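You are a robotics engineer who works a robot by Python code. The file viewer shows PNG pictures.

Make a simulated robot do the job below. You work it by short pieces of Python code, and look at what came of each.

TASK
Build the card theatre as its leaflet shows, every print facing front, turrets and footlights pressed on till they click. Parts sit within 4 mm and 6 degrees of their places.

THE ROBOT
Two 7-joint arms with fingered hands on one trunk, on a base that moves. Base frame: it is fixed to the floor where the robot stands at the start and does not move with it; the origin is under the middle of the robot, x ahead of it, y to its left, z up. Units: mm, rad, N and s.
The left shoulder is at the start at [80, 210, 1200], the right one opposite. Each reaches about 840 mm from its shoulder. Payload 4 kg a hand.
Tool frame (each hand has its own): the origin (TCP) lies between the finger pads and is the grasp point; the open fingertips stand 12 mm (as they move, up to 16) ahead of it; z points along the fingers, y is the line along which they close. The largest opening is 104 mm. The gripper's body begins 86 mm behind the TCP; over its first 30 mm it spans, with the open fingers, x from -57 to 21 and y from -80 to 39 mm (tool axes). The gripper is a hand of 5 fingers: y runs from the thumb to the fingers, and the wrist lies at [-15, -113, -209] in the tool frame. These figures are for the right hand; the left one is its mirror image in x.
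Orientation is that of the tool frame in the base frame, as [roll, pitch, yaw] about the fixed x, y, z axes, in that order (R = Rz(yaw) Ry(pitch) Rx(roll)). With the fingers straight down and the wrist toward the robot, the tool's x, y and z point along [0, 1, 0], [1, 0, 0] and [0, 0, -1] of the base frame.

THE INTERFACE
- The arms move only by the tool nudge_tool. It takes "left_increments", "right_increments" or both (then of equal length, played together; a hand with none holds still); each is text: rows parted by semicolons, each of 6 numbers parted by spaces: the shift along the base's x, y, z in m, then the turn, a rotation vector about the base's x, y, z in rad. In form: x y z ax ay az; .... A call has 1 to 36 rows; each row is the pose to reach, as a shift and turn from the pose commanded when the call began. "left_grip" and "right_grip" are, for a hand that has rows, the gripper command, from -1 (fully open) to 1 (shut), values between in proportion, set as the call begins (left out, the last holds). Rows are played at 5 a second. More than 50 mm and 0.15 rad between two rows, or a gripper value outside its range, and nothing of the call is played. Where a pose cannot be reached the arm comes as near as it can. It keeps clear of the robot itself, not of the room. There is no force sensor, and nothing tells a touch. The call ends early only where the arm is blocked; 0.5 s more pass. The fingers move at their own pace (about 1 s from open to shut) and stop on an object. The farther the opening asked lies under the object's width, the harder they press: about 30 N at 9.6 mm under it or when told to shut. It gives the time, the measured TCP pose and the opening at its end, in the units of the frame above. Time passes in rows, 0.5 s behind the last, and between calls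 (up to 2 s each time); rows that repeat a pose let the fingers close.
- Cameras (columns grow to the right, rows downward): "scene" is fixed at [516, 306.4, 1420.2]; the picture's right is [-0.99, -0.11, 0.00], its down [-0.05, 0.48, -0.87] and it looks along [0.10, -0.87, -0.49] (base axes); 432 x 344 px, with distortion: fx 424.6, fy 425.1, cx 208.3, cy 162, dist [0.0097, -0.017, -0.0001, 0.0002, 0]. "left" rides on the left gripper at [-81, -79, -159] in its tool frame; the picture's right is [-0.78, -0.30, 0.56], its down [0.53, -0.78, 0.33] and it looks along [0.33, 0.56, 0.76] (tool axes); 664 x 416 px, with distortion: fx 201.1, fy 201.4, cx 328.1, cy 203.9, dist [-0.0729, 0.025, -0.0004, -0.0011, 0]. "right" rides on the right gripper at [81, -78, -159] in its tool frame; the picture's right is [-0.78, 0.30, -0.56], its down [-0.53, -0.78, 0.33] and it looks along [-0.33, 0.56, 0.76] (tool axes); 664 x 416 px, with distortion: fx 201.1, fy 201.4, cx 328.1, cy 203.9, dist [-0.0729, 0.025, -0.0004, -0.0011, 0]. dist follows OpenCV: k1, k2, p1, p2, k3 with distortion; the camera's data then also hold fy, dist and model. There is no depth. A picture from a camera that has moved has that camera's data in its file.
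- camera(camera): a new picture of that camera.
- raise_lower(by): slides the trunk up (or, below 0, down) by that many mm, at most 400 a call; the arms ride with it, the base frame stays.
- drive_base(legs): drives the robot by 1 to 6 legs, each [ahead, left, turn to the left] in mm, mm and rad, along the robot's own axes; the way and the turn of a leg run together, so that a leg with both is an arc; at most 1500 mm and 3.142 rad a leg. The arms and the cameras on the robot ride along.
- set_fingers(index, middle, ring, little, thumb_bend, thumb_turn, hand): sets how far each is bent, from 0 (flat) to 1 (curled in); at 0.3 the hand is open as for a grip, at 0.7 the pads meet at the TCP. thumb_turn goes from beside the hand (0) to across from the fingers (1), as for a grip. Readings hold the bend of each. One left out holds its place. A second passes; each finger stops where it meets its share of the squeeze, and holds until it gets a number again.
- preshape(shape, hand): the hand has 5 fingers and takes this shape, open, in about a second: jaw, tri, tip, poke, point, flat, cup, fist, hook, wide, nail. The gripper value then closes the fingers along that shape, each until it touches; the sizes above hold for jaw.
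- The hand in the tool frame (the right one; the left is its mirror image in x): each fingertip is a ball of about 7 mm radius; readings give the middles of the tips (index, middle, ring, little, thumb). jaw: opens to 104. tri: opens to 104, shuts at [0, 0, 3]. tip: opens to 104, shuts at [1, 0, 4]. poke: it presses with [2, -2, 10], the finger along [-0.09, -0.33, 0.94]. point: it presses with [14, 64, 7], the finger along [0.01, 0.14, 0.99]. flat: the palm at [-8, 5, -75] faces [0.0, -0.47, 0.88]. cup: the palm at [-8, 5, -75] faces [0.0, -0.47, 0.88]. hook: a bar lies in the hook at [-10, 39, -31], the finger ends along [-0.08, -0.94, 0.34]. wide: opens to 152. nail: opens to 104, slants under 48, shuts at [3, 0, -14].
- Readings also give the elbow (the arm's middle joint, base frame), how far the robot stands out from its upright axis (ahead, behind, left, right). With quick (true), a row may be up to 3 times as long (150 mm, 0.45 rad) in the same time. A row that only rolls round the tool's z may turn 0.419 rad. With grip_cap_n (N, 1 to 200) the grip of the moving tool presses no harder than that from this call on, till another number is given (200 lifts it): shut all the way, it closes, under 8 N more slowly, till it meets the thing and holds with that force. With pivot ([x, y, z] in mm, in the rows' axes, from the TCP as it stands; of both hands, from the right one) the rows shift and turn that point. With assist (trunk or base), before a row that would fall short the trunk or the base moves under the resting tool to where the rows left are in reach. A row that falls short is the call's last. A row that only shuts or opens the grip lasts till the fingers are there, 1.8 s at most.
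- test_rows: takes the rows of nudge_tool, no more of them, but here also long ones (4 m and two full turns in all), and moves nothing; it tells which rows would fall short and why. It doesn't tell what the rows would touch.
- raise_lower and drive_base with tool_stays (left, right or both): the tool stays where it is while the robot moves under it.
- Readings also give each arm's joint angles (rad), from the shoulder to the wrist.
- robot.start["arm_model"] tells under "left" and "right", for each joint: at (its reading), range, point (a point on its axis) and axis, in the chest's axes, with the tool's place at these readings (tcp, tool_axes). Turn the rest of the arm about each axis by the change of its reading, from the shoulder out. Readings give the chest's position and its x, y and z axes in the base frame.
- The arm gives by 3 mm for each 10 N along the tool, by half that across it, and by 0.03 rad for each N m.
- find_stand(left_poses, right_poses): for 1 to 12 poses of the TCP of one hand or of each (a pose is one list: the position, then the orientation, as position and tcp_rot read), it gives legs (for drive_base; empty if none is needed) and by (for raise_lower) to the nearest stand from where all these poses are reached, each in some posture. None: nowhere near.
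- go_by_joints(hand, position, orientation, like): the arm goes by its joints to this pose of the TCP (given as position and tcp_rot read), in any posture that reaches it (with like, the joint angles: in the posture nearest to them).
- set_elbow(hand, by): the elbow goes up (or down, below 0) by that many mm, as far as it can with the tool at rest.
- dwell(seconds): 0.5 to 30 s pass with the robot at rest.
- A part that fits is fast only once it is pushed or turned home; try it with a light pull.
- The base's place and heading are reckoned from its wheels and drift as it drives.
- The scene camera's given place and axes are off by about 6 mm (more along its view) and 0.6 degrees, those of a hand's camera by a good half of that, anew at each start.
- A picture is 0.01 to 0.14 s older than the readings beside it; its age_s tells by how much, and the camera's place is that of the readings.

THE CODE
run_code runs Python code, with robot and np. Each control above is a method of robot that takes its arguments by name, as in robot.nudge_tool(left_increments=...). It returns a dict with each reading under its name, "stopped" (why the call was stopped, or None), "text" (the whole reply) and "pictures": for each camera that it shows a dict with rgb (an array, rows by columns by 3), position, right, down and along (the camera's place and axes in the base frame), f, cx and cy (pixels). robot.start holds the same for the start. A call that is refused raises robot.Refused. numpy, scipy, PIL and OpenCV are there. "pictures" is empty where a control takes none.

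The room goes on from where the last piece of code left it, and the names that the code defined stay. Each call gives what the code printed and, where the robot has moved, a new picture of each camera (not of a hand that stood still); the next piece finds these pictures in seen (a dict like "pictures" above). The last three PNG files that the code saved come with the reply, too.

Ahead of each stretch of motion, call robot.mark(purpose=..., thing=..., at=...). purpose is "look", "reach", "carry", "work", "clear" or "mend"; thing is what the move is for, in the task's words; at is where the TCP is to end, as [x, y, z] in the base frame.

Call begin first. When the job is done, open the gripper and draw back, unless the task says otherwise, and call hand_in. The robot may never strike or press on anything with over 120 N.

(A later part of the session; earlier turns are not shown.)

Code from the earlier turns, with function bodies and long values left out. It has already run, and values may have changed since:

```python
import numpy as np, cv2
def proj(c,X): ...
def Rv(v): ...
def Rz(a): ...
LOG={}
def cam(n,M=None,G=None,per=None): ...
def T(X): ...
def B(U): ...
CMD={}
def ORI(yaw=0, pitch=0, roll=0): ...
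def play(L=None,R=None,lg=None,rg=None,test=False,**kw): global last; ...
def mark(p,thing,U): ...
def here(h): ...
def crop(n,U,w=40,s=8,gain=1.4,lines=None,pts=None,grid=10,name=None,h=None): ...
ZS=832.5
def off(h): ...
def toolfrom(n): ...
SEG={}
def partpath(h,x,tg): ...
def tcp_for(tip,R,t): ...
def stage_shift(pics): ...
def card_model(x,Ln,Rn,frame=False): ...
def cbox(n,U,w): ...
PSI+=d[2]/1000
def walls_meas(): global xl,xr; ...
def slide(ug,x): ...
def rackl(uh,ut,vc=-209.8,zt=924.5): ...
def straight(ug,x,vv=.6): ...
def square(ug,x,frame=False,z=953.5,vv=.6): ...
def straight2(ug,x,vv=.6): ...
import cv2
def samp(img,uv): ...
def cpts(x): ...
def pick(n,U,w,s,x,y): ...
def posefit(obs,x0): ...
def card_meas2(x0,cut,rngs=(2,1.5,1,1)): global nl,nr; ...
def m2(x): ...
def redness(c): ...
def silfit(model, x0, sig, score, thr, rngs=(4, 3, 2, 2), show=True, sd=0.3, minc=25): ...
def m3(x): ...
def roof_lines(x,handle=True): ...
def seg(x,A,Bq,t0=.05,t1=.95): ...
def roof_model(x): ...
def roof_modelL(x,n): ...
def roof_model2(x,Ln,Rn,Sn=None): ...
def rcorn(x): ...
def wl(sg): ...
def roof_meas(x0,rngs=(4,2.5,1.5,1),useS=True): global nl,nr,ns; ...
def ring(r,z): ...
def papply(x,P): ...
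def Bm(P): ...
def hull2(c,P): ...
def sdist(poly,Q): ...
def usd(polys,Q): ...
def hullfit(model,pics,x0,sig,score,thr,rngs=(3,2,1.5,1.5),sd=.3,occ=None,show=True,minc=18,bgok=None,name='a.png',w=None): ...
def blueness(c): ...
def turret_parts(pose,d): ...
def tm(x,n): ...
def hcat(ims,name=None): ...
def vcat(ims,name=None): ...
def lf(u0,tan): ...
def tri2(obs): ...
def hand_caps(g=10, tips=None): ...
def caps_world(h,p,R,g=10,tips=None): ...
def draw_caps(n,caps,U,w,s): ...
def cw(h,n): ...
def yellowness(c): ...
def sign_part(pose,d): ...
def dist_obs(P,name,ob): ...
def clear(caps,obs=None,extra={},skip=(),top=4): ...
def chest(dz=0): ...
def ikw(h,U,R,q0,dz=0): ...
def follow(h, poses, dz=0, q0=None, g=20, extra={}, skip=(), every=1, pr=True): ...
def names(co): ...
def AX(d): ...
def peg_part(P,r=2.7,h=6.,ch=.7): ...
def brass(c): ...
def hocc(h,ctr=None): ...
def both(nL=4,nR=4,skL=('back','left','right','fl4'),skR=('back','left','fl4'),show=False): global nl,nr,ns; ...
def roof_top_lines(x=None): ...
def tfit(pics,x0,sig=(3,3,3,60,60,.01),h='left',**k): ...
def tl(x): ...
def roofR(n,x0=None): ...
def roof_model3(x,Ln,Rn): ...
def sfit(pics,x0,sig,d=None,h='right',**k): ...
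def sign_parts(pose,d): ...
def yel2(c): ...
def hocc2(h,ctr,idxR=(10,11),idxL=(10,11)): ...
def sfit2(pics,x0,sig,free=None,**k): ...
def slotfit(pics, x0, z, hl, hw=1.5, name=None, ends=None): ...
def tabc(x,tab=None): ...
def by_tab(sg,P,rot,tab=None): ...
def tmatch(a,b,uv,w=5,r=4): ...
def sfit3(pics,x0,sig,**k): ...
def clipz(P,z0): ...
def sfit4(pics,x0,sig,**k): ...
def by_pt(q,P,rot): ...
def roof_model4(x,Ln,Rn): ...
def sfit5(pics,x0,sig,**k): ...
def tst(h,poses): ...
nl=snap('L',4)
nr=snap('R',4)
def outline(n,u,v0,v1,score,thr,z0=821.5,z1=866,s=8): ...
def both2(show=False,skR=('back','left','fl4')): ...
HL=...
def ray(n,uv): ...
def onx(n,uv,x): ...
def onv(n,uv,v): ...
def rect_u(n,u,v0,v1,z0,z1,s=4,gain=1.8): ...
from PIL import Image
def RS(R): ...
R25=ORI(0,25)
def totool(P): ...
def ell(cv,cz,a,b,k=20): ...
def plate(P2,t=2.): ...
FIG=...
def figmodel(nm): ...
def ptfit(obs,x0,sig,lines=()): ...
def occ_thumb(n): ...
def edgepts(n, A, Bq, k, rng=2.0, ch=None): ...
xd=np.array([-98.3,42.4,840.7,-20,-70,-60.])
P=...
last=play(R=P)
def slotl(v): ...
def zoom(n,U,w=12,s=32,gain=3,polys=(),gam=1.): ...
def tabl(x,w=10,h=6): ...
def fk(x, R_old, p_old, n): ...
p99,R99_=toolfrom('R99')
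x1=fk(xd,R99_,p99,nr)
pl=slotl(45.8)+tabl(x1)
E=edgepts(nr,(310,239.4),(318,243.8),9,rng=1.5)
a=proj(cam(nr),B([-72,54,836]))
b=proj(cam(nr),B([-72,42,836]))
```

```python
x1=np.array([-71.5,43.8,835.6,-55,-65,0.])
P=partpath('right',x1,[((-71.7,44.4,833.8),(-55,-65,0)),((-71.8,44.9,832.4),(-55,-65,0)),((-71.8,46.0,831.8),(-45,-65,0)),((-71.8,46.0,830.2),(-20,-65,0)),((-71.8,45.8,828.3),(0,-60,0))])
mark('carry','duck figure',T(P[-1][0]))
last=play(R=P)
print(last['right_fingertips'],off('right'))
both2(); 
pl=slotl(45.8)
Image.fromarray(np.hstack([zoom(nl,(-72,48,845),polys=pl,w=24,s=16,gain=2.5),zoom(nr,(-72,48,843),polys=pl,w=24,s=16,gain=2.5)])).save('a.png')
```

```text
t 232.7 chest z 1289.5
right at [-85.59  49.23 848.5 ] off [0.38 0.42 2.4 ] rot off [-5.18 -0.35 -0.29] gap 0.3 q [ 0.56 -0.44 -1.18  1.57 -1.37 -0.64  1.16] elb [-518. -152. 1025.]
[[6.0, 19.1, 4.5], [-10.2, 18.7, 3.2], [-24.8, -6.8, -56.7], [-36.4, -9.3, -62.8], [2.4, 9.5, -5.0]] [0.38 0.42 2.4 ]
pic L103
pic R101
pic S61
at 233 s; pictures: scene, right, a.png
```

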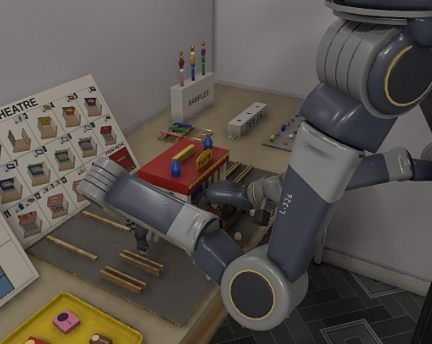

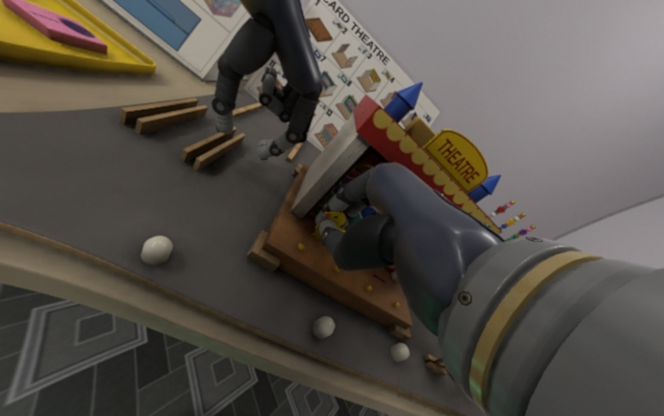

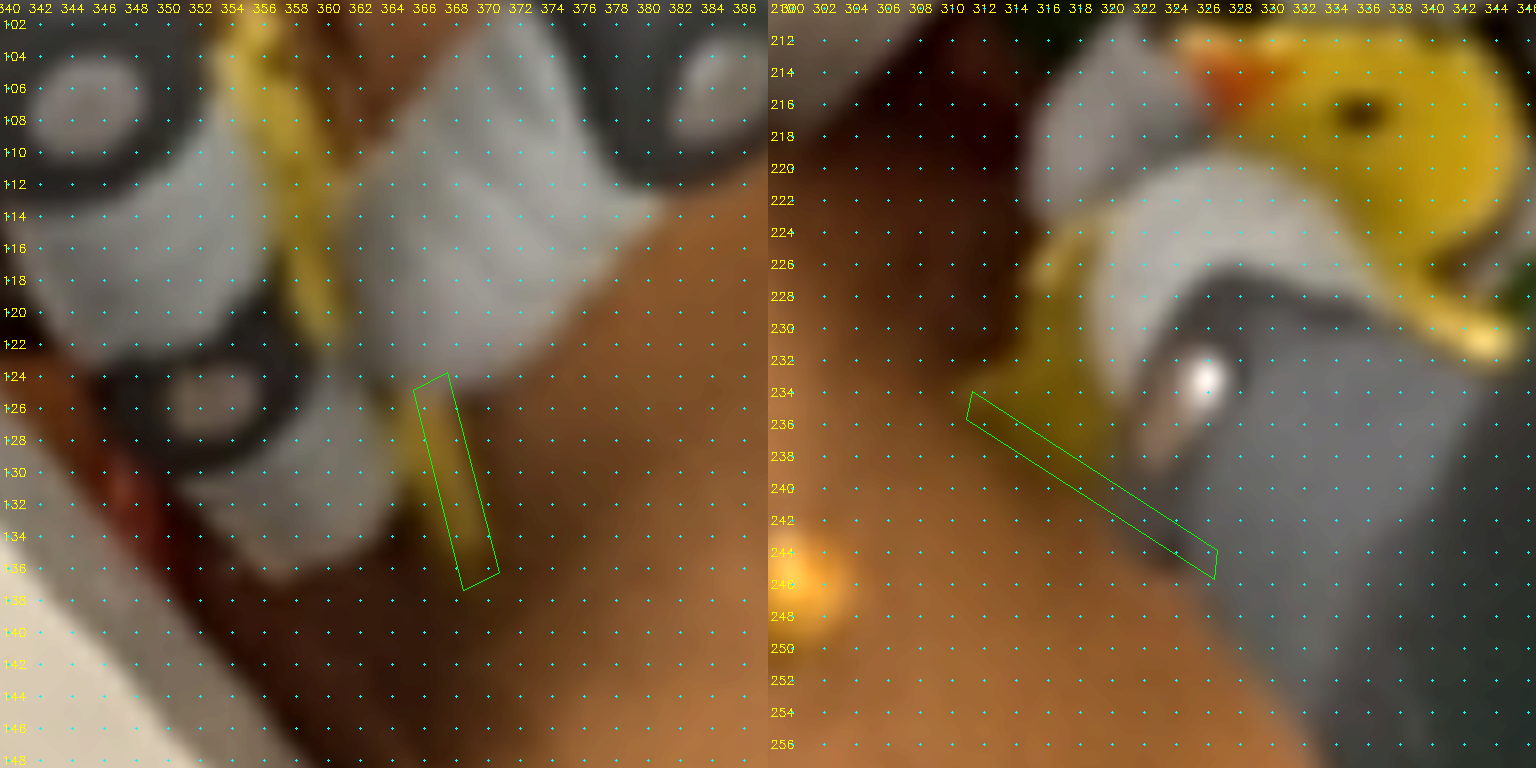

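```python
def onu(n,uv,u):
    o,d=ray(n,uv); o2=T(o); d2=Rz(PSI).T@d; t=(u-o2[0])/d2[0]; return (o2+t*d2).round(1)
for u in (-73,-74,-75): print(onu(nr,(335.4,216.6),u), proj(cam(nl),B(onu(nr,(335.4,216.6),u))).round(1))
for u in (-74,-75,-76): print('before',onu('R100',(334.8,217.6),u), proj(cam('L102'),B(onu('R100',(334.8,217.6),u))).round(1))
Image.fromarray(np.hstack([rect_u(nr,-73.5,20,72,825,882,s=10,gain=2),rect_u('R100',-74.5,20,72,825,882,s=10,gain=2)])).save('a.png')
```

```text
[-73.   52.9 868.9] [355.8 113.3]
[-74.   53.4 869.5] [356.5 112.7]
[-75.   53.8 870.1] [357.2 112.1]
before [-74.   53.1 874.9] [353.9 108.7]
before [-75.   53.6 875.5] [354.6 108.1]
before [-76.   54.1 876.1] [355.3 107.5]
at 233 s; pictures: a.png
```

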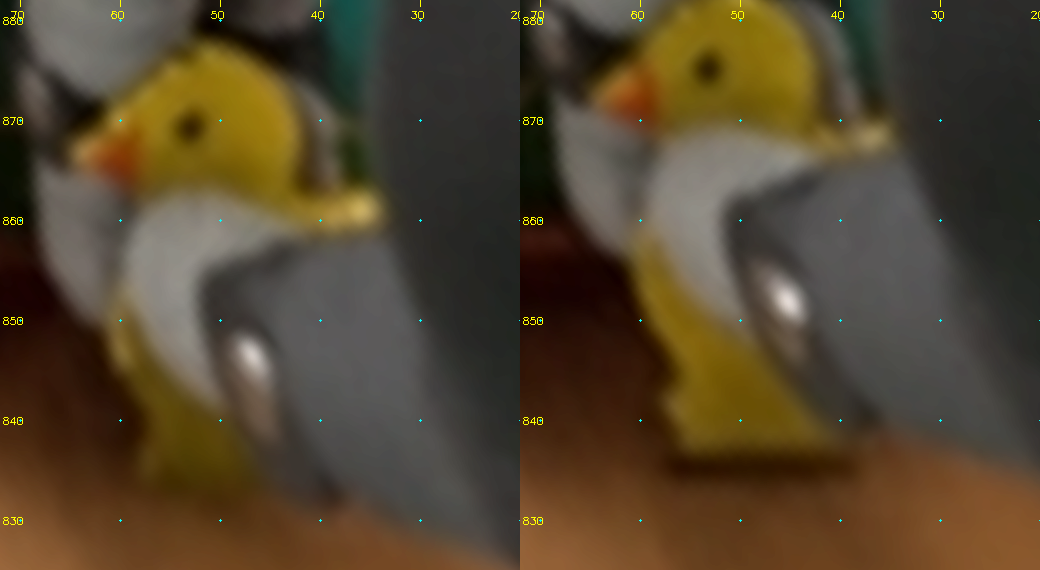

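```python
p0=here('right'); Rn=CMD['right'][1]
mark('carry','duck figure',p0+[-.8,0,-6.5])
last=play(R=[(B(p0+d),Rn) for d in np.array([[-.5,0,-2.2],[-.8,0,-4.6],[-.8,0,-6.5]])])
print(last['right_fingertips'],off('right'))
both2(); 
Image.fromarray(np.hstack([zoom(nl,(-72,48,845),polys=pl,w=24,s=14,gain=2.5),zoom(nr,(-72,48,843),polys=pl,w=24,s=14,gain=2.5)])).save('a.png')
Image.fromarray(np.hstack([rect_u(nr,-73.5,20,72,825,882,s=10,gain=2)])).save('b.png')
```

```text
t 233.6 chest z 1289.5
right at [-88.    50.45 841.4 ] off [-1.23  1.64  1.8 ] rot off [-5.18 -0.35 -0.29] gap 0.3 q [ 0.56 -0.44 -1.18  1.55 -1.39 -0.64  1.2 ] elb [-520. -158. 1024.]
[[6.0, 19.1, 6.0], [-10.2, 18.7, 3.2], [-24.8, -6.8, -56.7], [-36.4, -9.3, -62.8], [2.4, 9.5, -5.0]] [-1.23  1.64  1.8 ]
pic L104
pic R102
pic S62
at 234 s; pictures: scene, right, a.png, b.png
```

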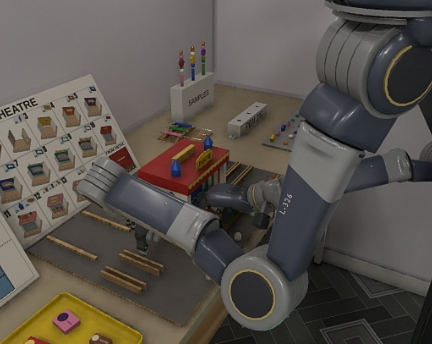

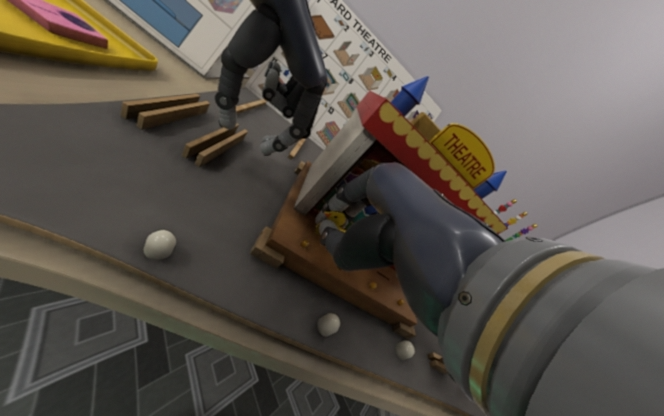

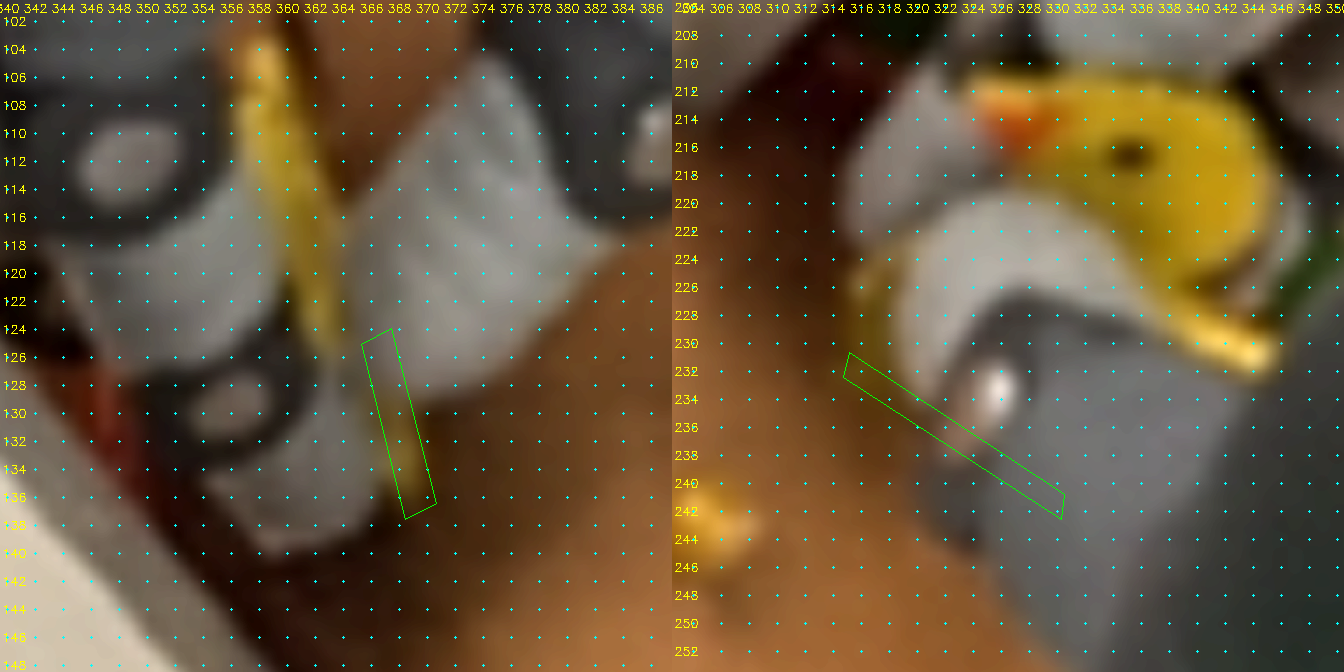

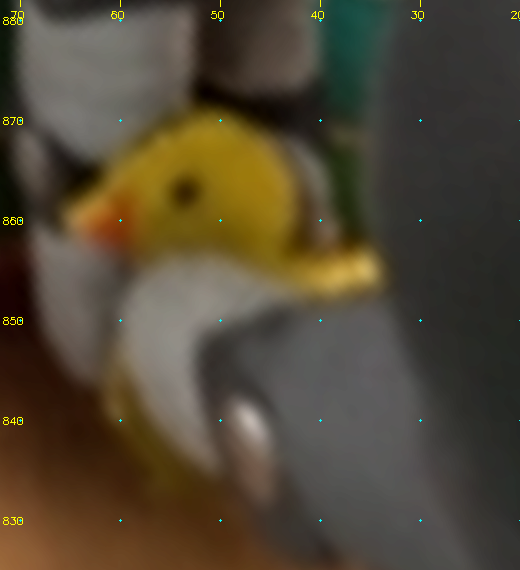

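```python
mark('clear','duck figure',here('right'))
last=robot.set_fingers(index=0.49,middle=0.49,hand='right')
print(last['right_bend'],last['right_fingertips'],off('right'))
both2(); crop(nl,(-70,46,890),w=70,s=7,gain=1.8,name='b.png',grid=5)
Image.fromarray(np.hstack([rect_u(nr,-73.5,20,72,825,882,s=10,gain=2)])).save('a.png')
```

```text
[0.5, 0.51, 0.95, 0.96, 0.79, 1.0] [[6.4, 30.8, 6.6], [-11.2, 32.5, 2.9], [-24.8, -6.8, -56.7], [-36.4, -9.3, -62.8], [3.5, 9.3, -3.9]] [-1.35  1.91  1.8 ]
pic L105
pic R103
pic S63
at 235 s; pictures: scene, right, b.png, a.png
```

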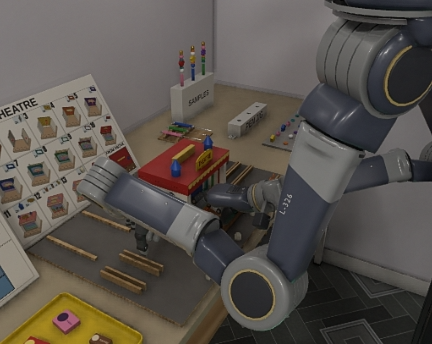

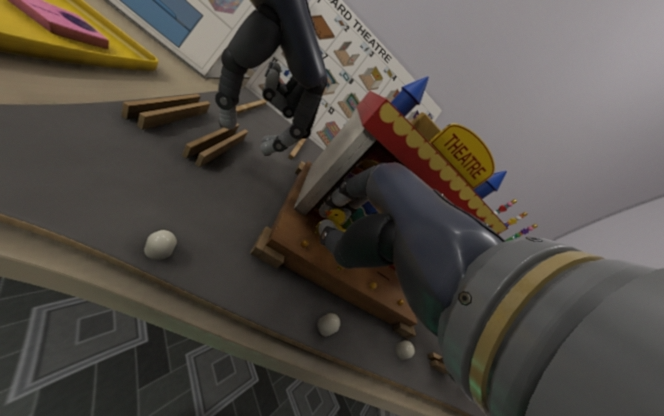

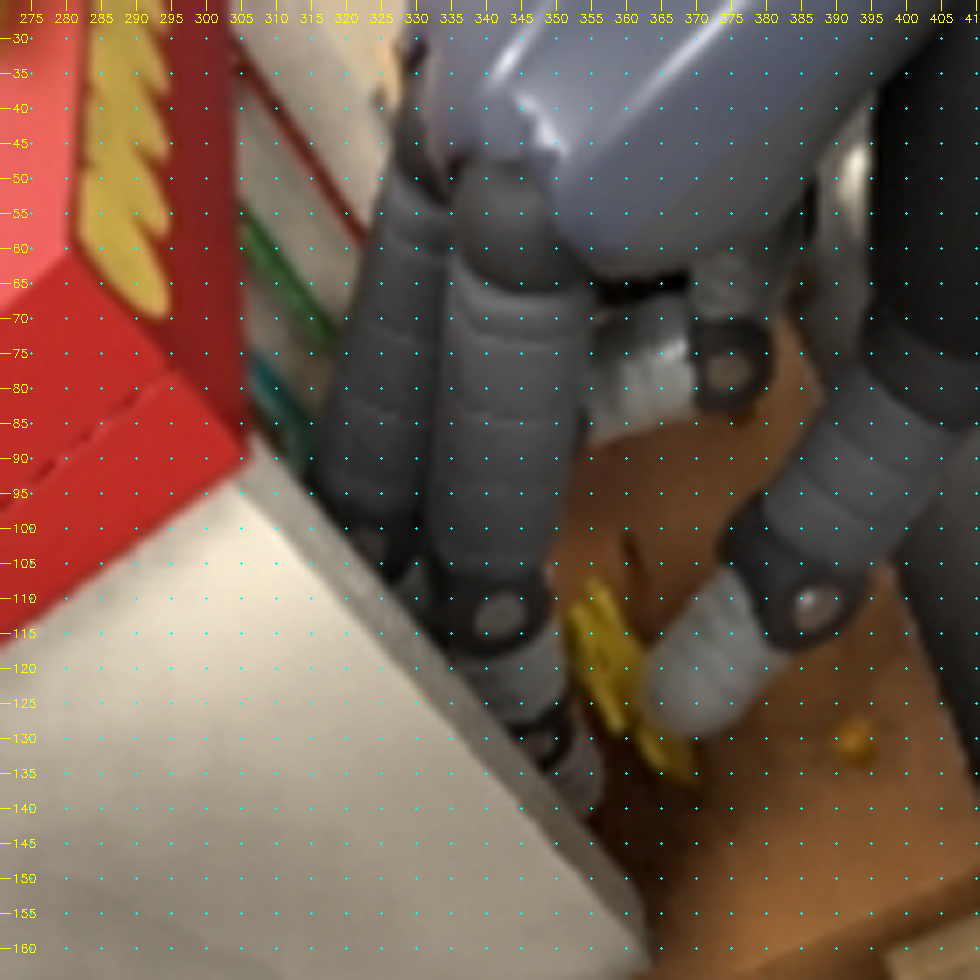

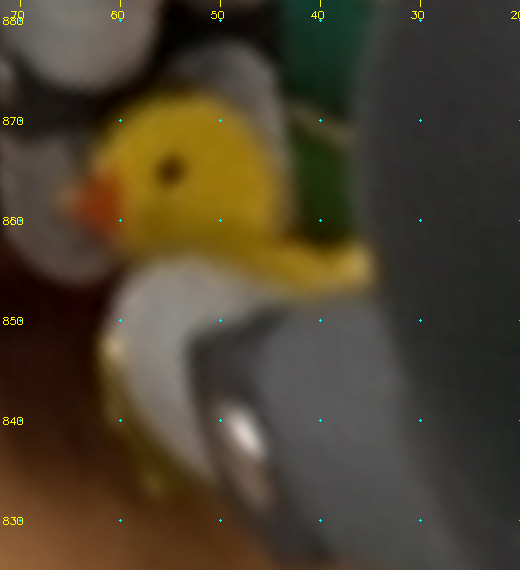

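```python
def ltool(nL,nR,items):
    pT,RT=toolfrom(nR)
    for nm,a,x in items:
        o,d=ray(nL,a); o2=RT.T@(o-pT); d2=RT.T@d; q=o2+d2*(x-o2[0])/d2[0]; print(nm,q.round(1),T(pT+RT@q).round(1))
ltool(nl,nr,[('iMCP',(345,57),9),('iPIP',(342,112.5),17),('iDIP',(348,130.5),14.5),('mPIP',(323.5,103),-1),('mMCP',(336,45),-10),('thIP',(387,111),12)])
ltool('L102','R100',[('iMCP',(338,44),9),('iPIP',(342,103.5),17),('iDIP',(350,122),14.5),('mPIP',(322,95),-1),('mDIP',(336,114),-3),('mMCP',(327.5,32),-10),('thIP',(383,102),12)])
# 2D finger models (y,z,r) as function of tip y
def f2d(yt):
    k=(yt-19)/12.5
    I=[(yt,5.5,7),(29.4+10.5*k,-8.5-.5*k,7.8),(35+6.5*k,-33.5-1.5*k,9),(30,-80,10.5)]
    M=[(yt,3.3,7),(39+10*k,-7-1.5*k,8),(50.5+5.5*k,-33-2*k,9.5),(35,-82,10.5)]
    return I,M
def clr2(u,z,p,yt,top,fing=(0,1),thumb=(8.5,-4.2),ulean=0):
    c,s=np.cos(np.radians(p)),np.sin(np.radians(p)); W=lambda y,zz:np.array([u+y*c+zz*s,z+y*s-zz*c])
    pts=[];rs=[]
    for k in fing:
        F=f2d(yt)[k]
        for a,b in zip(F[:-1],F[1:]):
            for t in np.linspace(0,1,9): pts.append(W(a[0]+(b[0]-a[0])*t,a[1]+(b[1]-a[1])*t)); rs.append(a[2]+(b[2]-a[2])*t)
    for t in np.linspace(0,1,5): pts.append(W(thumb[0]-13*t,thumb[1]-17*t)); rs.append(8+2*t)
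    P=np.array(pts); r=np.array(rs)
    def box(u0,u1,z0,z1): return (np.hypot(np.maximum(np.maximum(u0-P[:,0],P[:,0]-u1),0),np.maximum(np.maximum(z0-P[:,1],P[:,1]-z1),0))-r).min()
    return dict(fig=box(-73.5+ulean,-70.5+ulean,820,top),roof=box(-64.5,60,939,964),pros=box(-49,-47,926,950),strip=box(-49,-47,830,840),green=box(-34,-32,830,850),floor=box(-111,60,800,832.8))
print(clr2(-88,841.4,25,31.5,871))
import heapq
def widest(top,yt,fing=(0,1),start=(-90,842,25),thumb=(8.5,-4.2)):
    ca={}
    def c(s):
        if s not in ca: ca[s]=min(clr2(*s,yt,top,fing,thumb).values())
        return ca[s]
    h=[(-9,0,start,None)]; prev={}
    while h:
        m,L,s,pv=heapq.heappop(h)
        if s in prev: continue
        prev[s]=pv
        if s[0]<-135: 
            out=[]
            while s: out.append((s,round(c(s),1))); s=prev[s]
            return -m,out[::-1]
        for d in [(2,0,0),(-2,0,0),(0,2,0),(0,-2,0),(0,0,3),(0,0,-3),(-2,2,0),(-2,-2,3),(0,-2,3),(-2,0,3)]:
            t=(s[0]+d[0],s[1]+d[1],s[2]+d[2])
            if t in prev or not(19<=t[2]<=55) or t[1]>900 or t[0]>-70: continue
            heapq.heappush(h,(max(m,-min(np.floor(c(t)*2)/2,9)) if L>1 else m,L+1,t,s))
for top in (862,869,875):
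    for yt in (31.5,42):
        m,pa=widest(top,yt); print(top,yt,m,pa[::4])
```

```text
iMCP [  9.   31.6 -77.1] [-91.6  58.1 924.4]
iPIP [ 17.   40.  -34.4] [-66.6  67.8 889.1]
iDIP [14.5 36.  -9.5] [-59.7  65.9 864.8]
mPIP [ -1.   55.2 -36. ] [-52.5  50.6 896.8]
mMCP [-10.   35.5 -78.8] [-87.6  39.3 927.4]
thIP [ 12.   -4.6 -21.2] [-101.3   61.   858.5]
iMCP [  9.   29.8 -75.9] [-92.   59.2 935.9]
iPIP [ 17.   33.  -31.7] [-71.1  66.6 896.7]
iDIP [14.5 26.9 -6.2] [-65.8  63.2 871.2]
mPIP [ -1.   48.8 -32. ] [-56.   49.7 904.4]
mDIP [-3.  38.4 -5.1] [-54.   46.5 875.8]
mMCP [-10.   34.4 -76.9] [-87.2  40.6 939.7]
thIP [ 12.   -6.7 -18.9] [-101.4   58.6  868.9]
{'fig': np.float64(0.5713805094994058), 'roof': np.float64(13.531558162897426), 'pros': np.float64(14.313434665348769), 'strip': np.float64(5.675816491625175), 'green': np.float64(14.000526948767671), 'floor': np.float64(7.998747930349964)}
862 31.5 2.5 [((-90, 842, 25), np.float64(2.6)), ((-90, 850, 25), np.float64(2.6)), ((-92, 858, 25), np.float64(3.3)), ((-100, 860, 31), np.float64(2.5)), ((-108, 856, 37), np.float64(3.5)), ((-116, 848, 49), np.float64(11.7)), ((-124, 844, 55), np.float64(15.6)), ((-132, 844, 55), np.float64(20.4))]
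862 42 7.0 [((-90, 842, 25), np.float64(2.6)), ((-94, 846, 31), np.float64(7.4)), ((-98, 854, 31), np.float64(7.4)), ((-106, 854, 40), np.float64(7.8)), ((-114, 846, 52), np.float64(10.2)), ((-122, 844, 55), np.float64(14.7)), ((-130, 844, 55), np.float64(19.1))]
869 31.5 2.5 [((-90, 842, 25), np.float64(2.6)), ((-90, 848, 28), np.float64(2.9)), ((-90, 856, 28), np.float64(2.9)), ((-90, 860, 34), np.float64(3.3)), ((-98, 864, 37), np.float64(2.6)), ((-106, 862, 40), np.float64(3.2)), ((-114, 854, 52), np.float64(11.0)), ((-122, 852, 55), np.float64(19.5)), ((-130, 852, 55), np.float64(25.5))]
869 42 6.5 [((-90, 842, 25), np.float64(2.6)), ((-94, 846, 31), np.float64(7.1)), ((-94, 852, 34), np.float64(6.7)), ((-98, 858, 37), np.float64(6.6)), ((-106, 858, 43), np.float64(6.6)), ((-114, 852, 52), np.float64(9.4)), ((-122, 850, 55), np.float64(16.4)), ((-130, 850, 55), np.float64(23.5))]
875 31.5 1.5 [((-90, 842, 25), np.float64(0.7)), ((-90, 850, 25), np.float64(2.6)), ((-90, 854, 31), np.float64(2.2)), ((-90, 862, 31), np.float64(2.2)), ((-92, 866, 37), np.float64(1.9)), ((-100, 868, 40), np.float64(2.0)), ((-108, 860, 52), np.float64(5.5)), ((-116, 858, 55), np.float64(13.7)), ((-124, 858, 55), np.float64(21.5)), ((-132, 858, 55), np.float64(29.4))]
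875 42 5.5 [((-90, 842, 25), np.float64(2.6)), ((-94, 848, 28), np.float64(7.0)), ((-94, 852, 34), np.float64(6.2)), ((-94, 858, 37), np.float64(6.0)), ((-98, 860, 46), np.float64(5.7)), ((-106, 856, 55), np.float64(5.9)), ((-114, 856, 55), np.float64(10.1)), ((-122, 856, 55), np.float64(16.4)), ((-130, 856, 55), np.float64(23.5))]
at 235 s; pictures: none, as the robot has not moved
```

```python
ims=[rect_u(n,-133.3,v-28,v+28,808,868,s=8,gain=1.6) for n,v in (('R92',-150),('R97',-150),('R92',-207.5),('R97',-207.5))]
Image.fromarray(np.hstack(ims)).save('a.png'); print(HL.round(1)[:,:4].mean(1))
```

```text
Traceback (most recent call last):
  File "code207", line 2, in <module>
    Image.fromarray(np.hstack(ims)).save('a.png'); print(HL.round(1)[:,:4].mean(1))
                                                         ^^^^^^^^
AttributeError: 'list' object has no attribute 'round'. Did you mean: 'count'?
at 235 s; pictures: a.png
```

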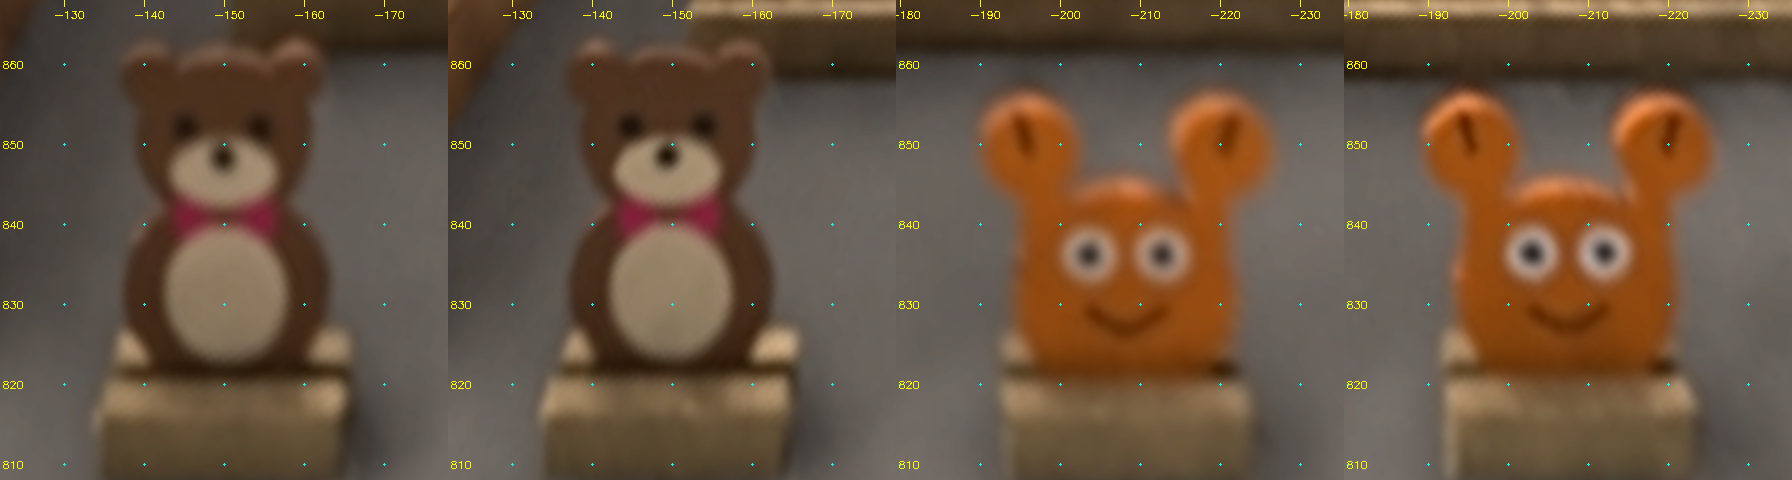

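```python
print(clr2(-90,841.4,20,31.5,871),clr2(-90,843.4,20,31.5,871))
p0=here('right'); print(p0)
R20=ORI(0,20); R24=ORI(0,24)
print((RS(CMD['right'][1])@RS(R25).T).round(3))
U=np.array([-149.5,-149.5,868.])
P=[(B(p0+[-1.5,-1.5,.3]),Rz(PSI)@Rv(np.array([0,.06,0]))@RS(CMD['right'][1]))]
print((RS(P[0][1])[:,2]).round(3),RS(CMD['right'][1])[:,2].round(3),RS(R20)[:,2].round(3))
```

```text
{'fig': np.float64(1.9490973252875818), 'roof': np.float64(10.50501000387948), 'pros': np.float64(13.043343613957944), 'strip': np.float64(4.818535702503187), 'green': np.float64(12.148454935331703), 'floor': np.float64(7.2053251004360845)} {'fig': np.float64(1.9490973252875818), 'roof': np.float64(9.302023462961301), 'pros': np.float64(11.76529277850447), 'strip': np.float64(6.103399808946023), 'green': np.float64(13.403256973300962), 'floor': np.float64(9.205325100436085)}
[-86.77  48.81 839.6 ]
[[ 1.   -0.06  0.01]
 [ 0.06  1.   -0.01]
 [-0.01  0.01  1.  ]]
[ 0.36  0.04 -0.93] [ 0.42  0.04 -0.91] [ 0.34  0.   -0.94]
at 235 s; pictures: none, as the robot has not moved
```

```python
Ra=Rz(PSI)@Rv(np.array([0,.08,0]))@RS(CMD['right'][1]); RG=ORI(3,24)
P=[(B(p0+[-1.8,-2,.3]),Ra),(B(p0+[-2,-12,1]),Ra),(B(p0+[-2,-28,2]),Ra),(B(p0+[-3,-45,3]),Ra),(B(p0+[-14,-58,6]),Ra),(B([-125,-30,853]),RG),(B([-141,-65,862]),RG),(B([-148,-103,868]),RG),(B([-149.5,-134,869]),RG),(B(U),RG)]
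mark('reach','bear figure',U)
last=play(R=P)
last=robot.set_fingers(index=0.43,middle=0.44,hand='right')
print(last['right_bend'],last['right_fingertips'],off('right'))
for k in ('fs1','fe1-1','fe11'): SEG.pop(k,None)
both2(show=True); print(T(toolfrom(nr)[0]))
Image.fromarray(np.hstack([rect_u(nr,-133,-180,-120,808,890,s=7,gain=1.6),rect_u(nr,-72.8,15,75,820,902,s=7,gain=2),zoom(nl,(-72,48,845),polys=pl,w=24,s=12,gain=2)[:574]])).save('a.png')
```

```text
t 237.4 chest z 1291.3
right at [-148.55 -150.6   872.3 ] off [ 0.95 -1.1   4.3 ] rot off [-1.23  4.23  2.62] gap 12.4 q [-0.15 -0.79 -0.11  2.04 -0.81 -0.26  0.81] elb [-619. -243. 1092.]
[0.43, 0.44, 0.95, 0.96, 0.8, 1.0] [[6.2, 41.8, 4.0], [-10.9, 40.2, 4.1], [-24.8, -6.8, -56.7], [-36.4, -9.3, -62.8], [3.5, 9.3, -3.9]] [ 0.47 -0.76  3.8 ]
pic L106
pic R104
pic S64
L106 per [ 0.16  0.02 -0.56  1.61  0.78 -0.14] fl1:2/0.5 fl2:2/0.5 fl3:2/0.1 peg1:2/0.1 peg2:2/0.2 peg3:2/0.1 peg4:2/0.2 front:8/0.5 left:4/0.6 fs-1:2/0.0 fe-1-1:1/0.0 fe-11:1/0.3 fs0:2/0.1 fe0-1:1/0.1 fe01:1/0.3
R104 per [-0.17  0.22  0.71 -0.61 -0.38 -1.34] fl2:2/1.3 fl3:2/0.3 peg1:2/0.4 peg2:2/0.3 peg3:2/0.1 peg4:2/0.0 front:8/0.3 right:5/0.2 fs-1:2/0.1 fe-1-1:1/0.0 fe-11:1/0.2 fs0:2/0.1 fe0-1:1/0.3 fe01:1/0.7
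[-148.66 -150.5   871.14]
at 238 s; pictures: scene, right, a.png
```

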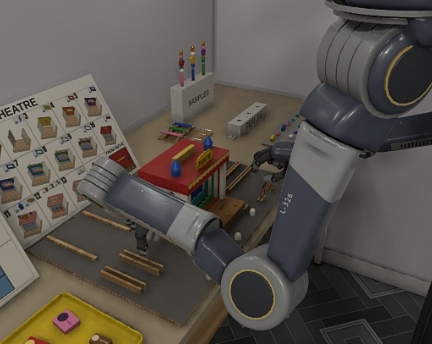

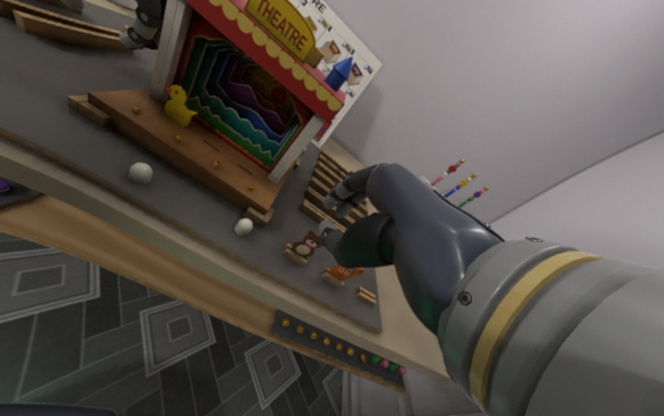

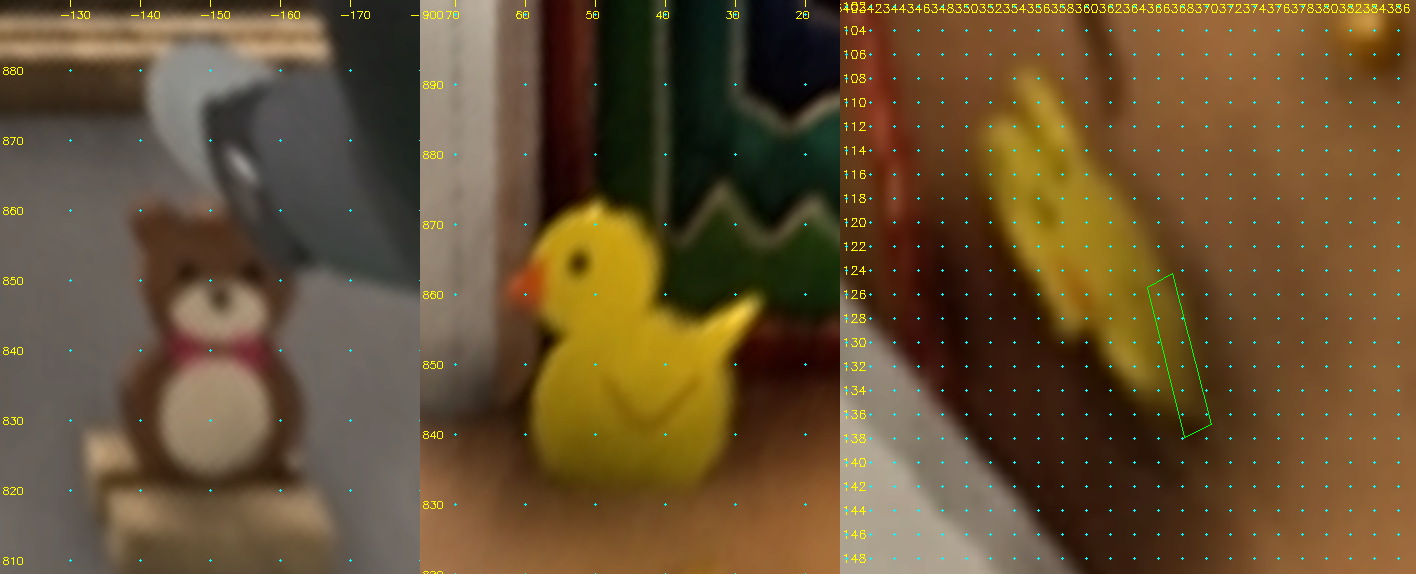

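```python
uv=proj(cam(nr),B([-72.8,52.3,864.5])); X=tri2([(nl,np.array((354.7,119.))),(nr,uv)])
uvb=proj(cam(nr),B([-133,-151.3,847.3])); uvb2=proj(cam('R97'),B([-133.3,-149.4,848.4])); uvb3=proj(cam('R92'),B([-133.3,-149.9,848.2]))
Xb=tri2([(nr,uvb),('R97',uvb2),('R92',uvb3)])
```

```text
[-70.   53.6 863.6] [ 0.6  0.3  0.6 -0.4]
[-135.7 -150.1  849.8] [ 0.1 -0.   0.2  0.2 -0.3 -0.2]
at 238 s; pictures: none, as the robot has not moved
```

```python
FIG['duck']=[ell(5,38,8.7,8.7),ell(0,19,13.7,12),[(-10,0),(10,0),(10,12),(-10,12)],[(11,34),(17.5,36.5),(11,40)],[(-8,28),(-13,25),(-19,34)]]
def placed(nm):
    def f(x,n=None):
        return [papply(x,plate(np.c_[np.array(P)[:,0],np.maximum(np.array(P)[:,1],9.5)]-[0,9])) for P in FIG[nm]]
    return f
yy=lambda c:(c[...,1]-c[...,2])/(c[...,0]+10.)
xx=hullfit(placed('duck'),[nl,nr],[-71.8,45.8,832.8,0,60,0],[.5,1,1,40,60,40],yy,.5,rngs=(2,1.5,1.2),w=24,name='b.png')
RG=ORI(3,25); o=np.array([0.3,-0.5,2.6])
U=np.array([-148.8,-147.8,830.5])-o
P=[(B(U+d),RG) for d in np.array([[-2.5,-1,30],[-3.5,0,16],[-3.5,0,4],[-2,0,0],[0,0,0]])]
mark('reach','bear figure',U)
last=play(R=P)
both2(); print(T(toolfrom(nr)[0]),off('right'))
crop(nr,(-133,-150,840),w=40,s=10,gain=1.8,name='a.png')
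```

```text
fit [-71.07  45.79 832.95 -14.45  38.32   9.58] 
 sd [0.12 0.16 0.17 7.65 6.93 8.16]
L106:38/0.02/0.38 R104:46/0.29/0.37
t 239.6 chest z 1291.3
right at [-150.41 -146.94  830.7 ] off [-1.31  0.36  2.8 ] rot off [-2.19  3.63  0.62] gap 19.0 q [ 0.11 -0.78 -0.17  1.87 -0.94 -0.03  0.81] elb [-617. -193. 1089.]
pic L107
pic R105
pic S65
[-150.09 -147.69  832.2 ] [-1.31  0.36  2.8 ]
at 240 s; pictures: scene, right, b.png, a.png
```

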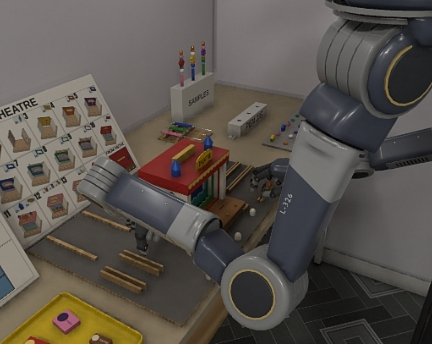

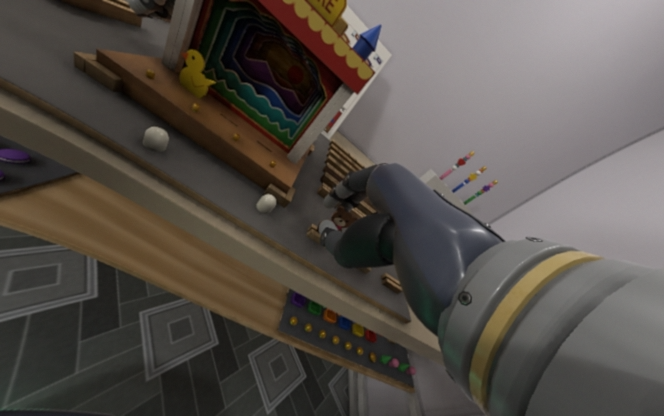

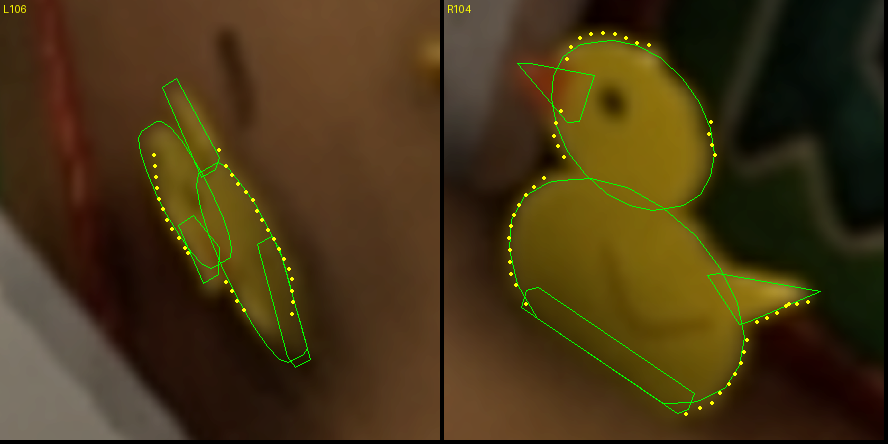

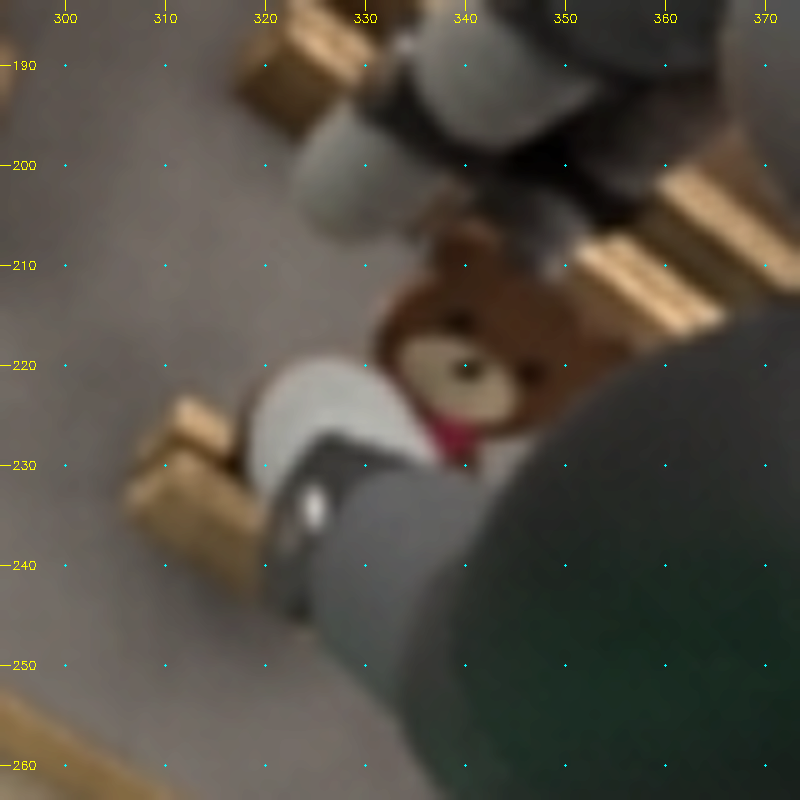

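```python
last=robot.set_fingers(index=0.68,middle=0.605,thumb_bend=0.81,hand='right')
print(last['right_bend'],last['right_fingertips'],off('right'))
both2(); crop(nr,(-133,-150,840),w=40,s=10,gain=1.8,name='a.png')
```

```text
[0.5, 0.53, 0.95, 0.96, 0.81, 1.0] [[7.5, 32.1, 6.1], [-10.7, 27.7, 4.7], [-24.8, -6.8, -56.7], [-36.4, -9.3, -62.8], [4.6, 13.2, -6.7]] [-1.27  0.27  3.1 ]
pic L108
pic R106
pic S66
at 241 s; pictures: scene, right, a.png
```

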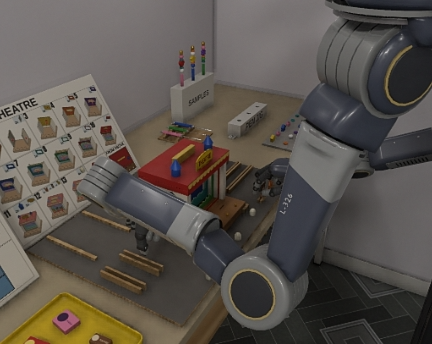

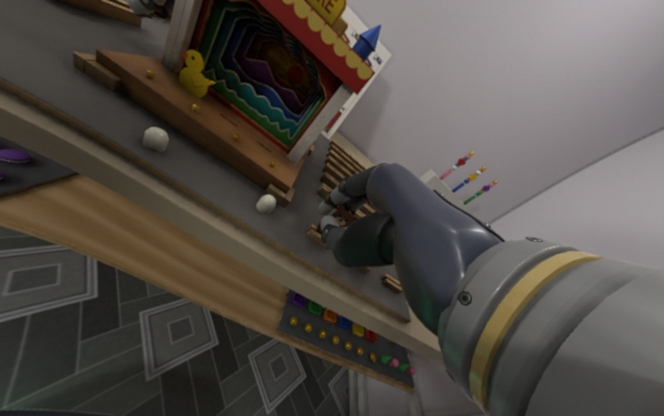

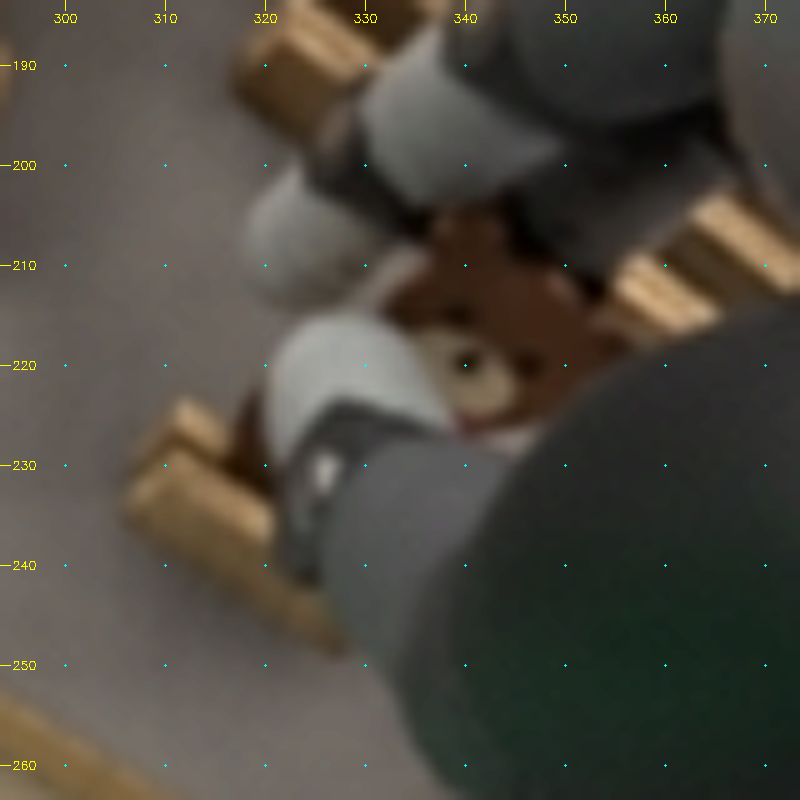

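```python
last=robot.dwell(seconds=1.0)
print(last['clock'],last['right_bend'],last['right_fingertips'],off('right'))
both2(); crop(nr,(-133,-150,840),w=40,s=10,gain=1.8,name='a.png')
```

```text
241.9 [0.56, 0.58, 0.95, 0.96, 0.8, 1.0] [[7.4, 22.9, 5.7], [-11.3, 21.9, 5.4], [-24.8, -6.8, -56.7], [-36.4, -9.3, -62.8], [3.3, 10.7, -6.2]] [-1.72  1.27  2.  ]
pic L109
pic R107
pic S67
at 242 s; pictures: scene, right, a.png
```

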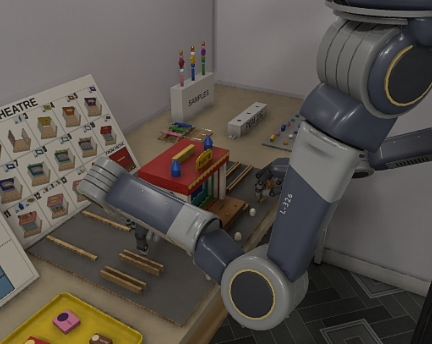

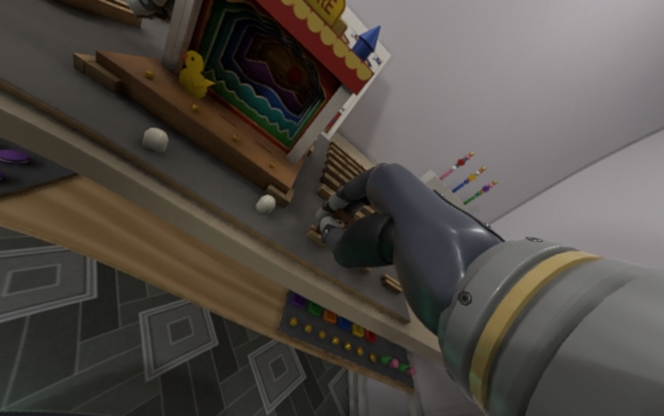

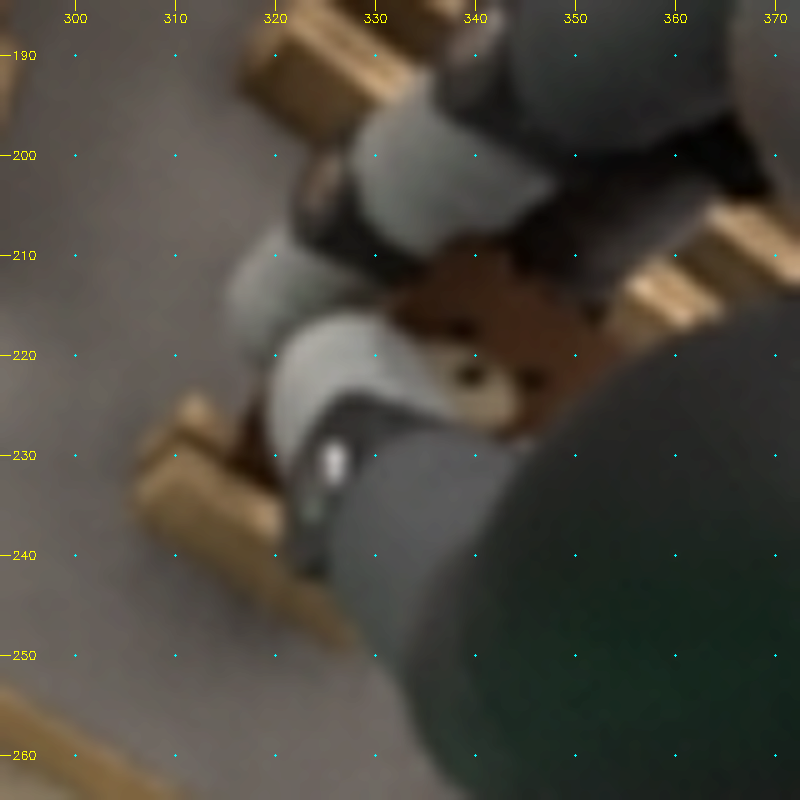

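```python
print(clr2(-89,857,25,21,0))
p0=here('right'); RH=Rz(PSI)@Rv(np.array([-.04,0,0]))@RS(RG)
U=np.array([-88.5,1.5,855.5])
P=[(B(p0+[0,0,dz]),RG) for dz in (3,9,17)]+[(B([-147,-138,857]),RG),(B([-141,-105,863]),RG),(B([-132,-66,864]),RG),(B([-121,-28,863]),RH),(B([-110,-5,861.5]),RH),(B([-99,1,860]),RH),(B([-91,1.5,857]),RH),(B(U),RH)]
mark('carry','bear figure',U)
last=play(R=P)
print(last['right_bend'],last['right_fingertips'],off('right'))
both2(show=True); pl=slotl(0)
Image.fromarray(np.hstack([zoom(nl,(-72,2,850),polys=pl,w=24,s=16,gain=2.5),zoom(nr,(-72,2,850),polys=pl,w=24,s=16,gain=2.5)])).save('a.png')
```

```text
{'fig': np.float64(853.8950309055737), 'roof': np.float64(5.052475939998503), 'pros': np.float64(7.618506034540324), 'strip': np.float64(20.999477947267653), 'green': np.float64(27.9225981270163), 'floor': np.float64(21.090290667853196)}
t 244.4 chest z 1290.2
right at [-90.77   3.7  856.2 ] off [-2.27  2.2   0.7 ] rot off [-4.24  3.42  2.43] gap 1.0 q [ 0.48 -0.54 -0.96  1.7  -1.34 -0.53  1.  ] elb [-548. -147. 1034.]
[0.57, 0.62, 0.95, 0.96, 0.8, 1.0] [[7.1, 22.4, 6.8], [-11.1, 17.5, 2.4], [-24.8, -6.8, -56.7], [-36.4, -9.3, -62.8], [3.4, 12.4, -4.7]] [-2.27  2.2   0.7 ]
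pic L110
pic R108
pic S68
L110 per [ 0.05 -0.14 -0.53  1.24  0.15 -0.52] fl1:2/0.7 fl2:2/0.3 fl3:2/0.1 peg1:2/0.3 peg2:2/0.3 peg3:2/0.5 front:7/0.3 left:2/0.5 fe-1-1:1/1.1 fs0:1/0.2 fe01:1/0.2
R108 per [ 0.16  0.53  0.38 -0.12  0.47 -1.3 ] fl1:2/1.5 fl2:2/0.3 fl3:2/0.6 peg1:2/0.4 peg2:2/0.1 front:4/0.1 fe01:1/0.1
at 244 s; pictures: scene, right, a.png
```

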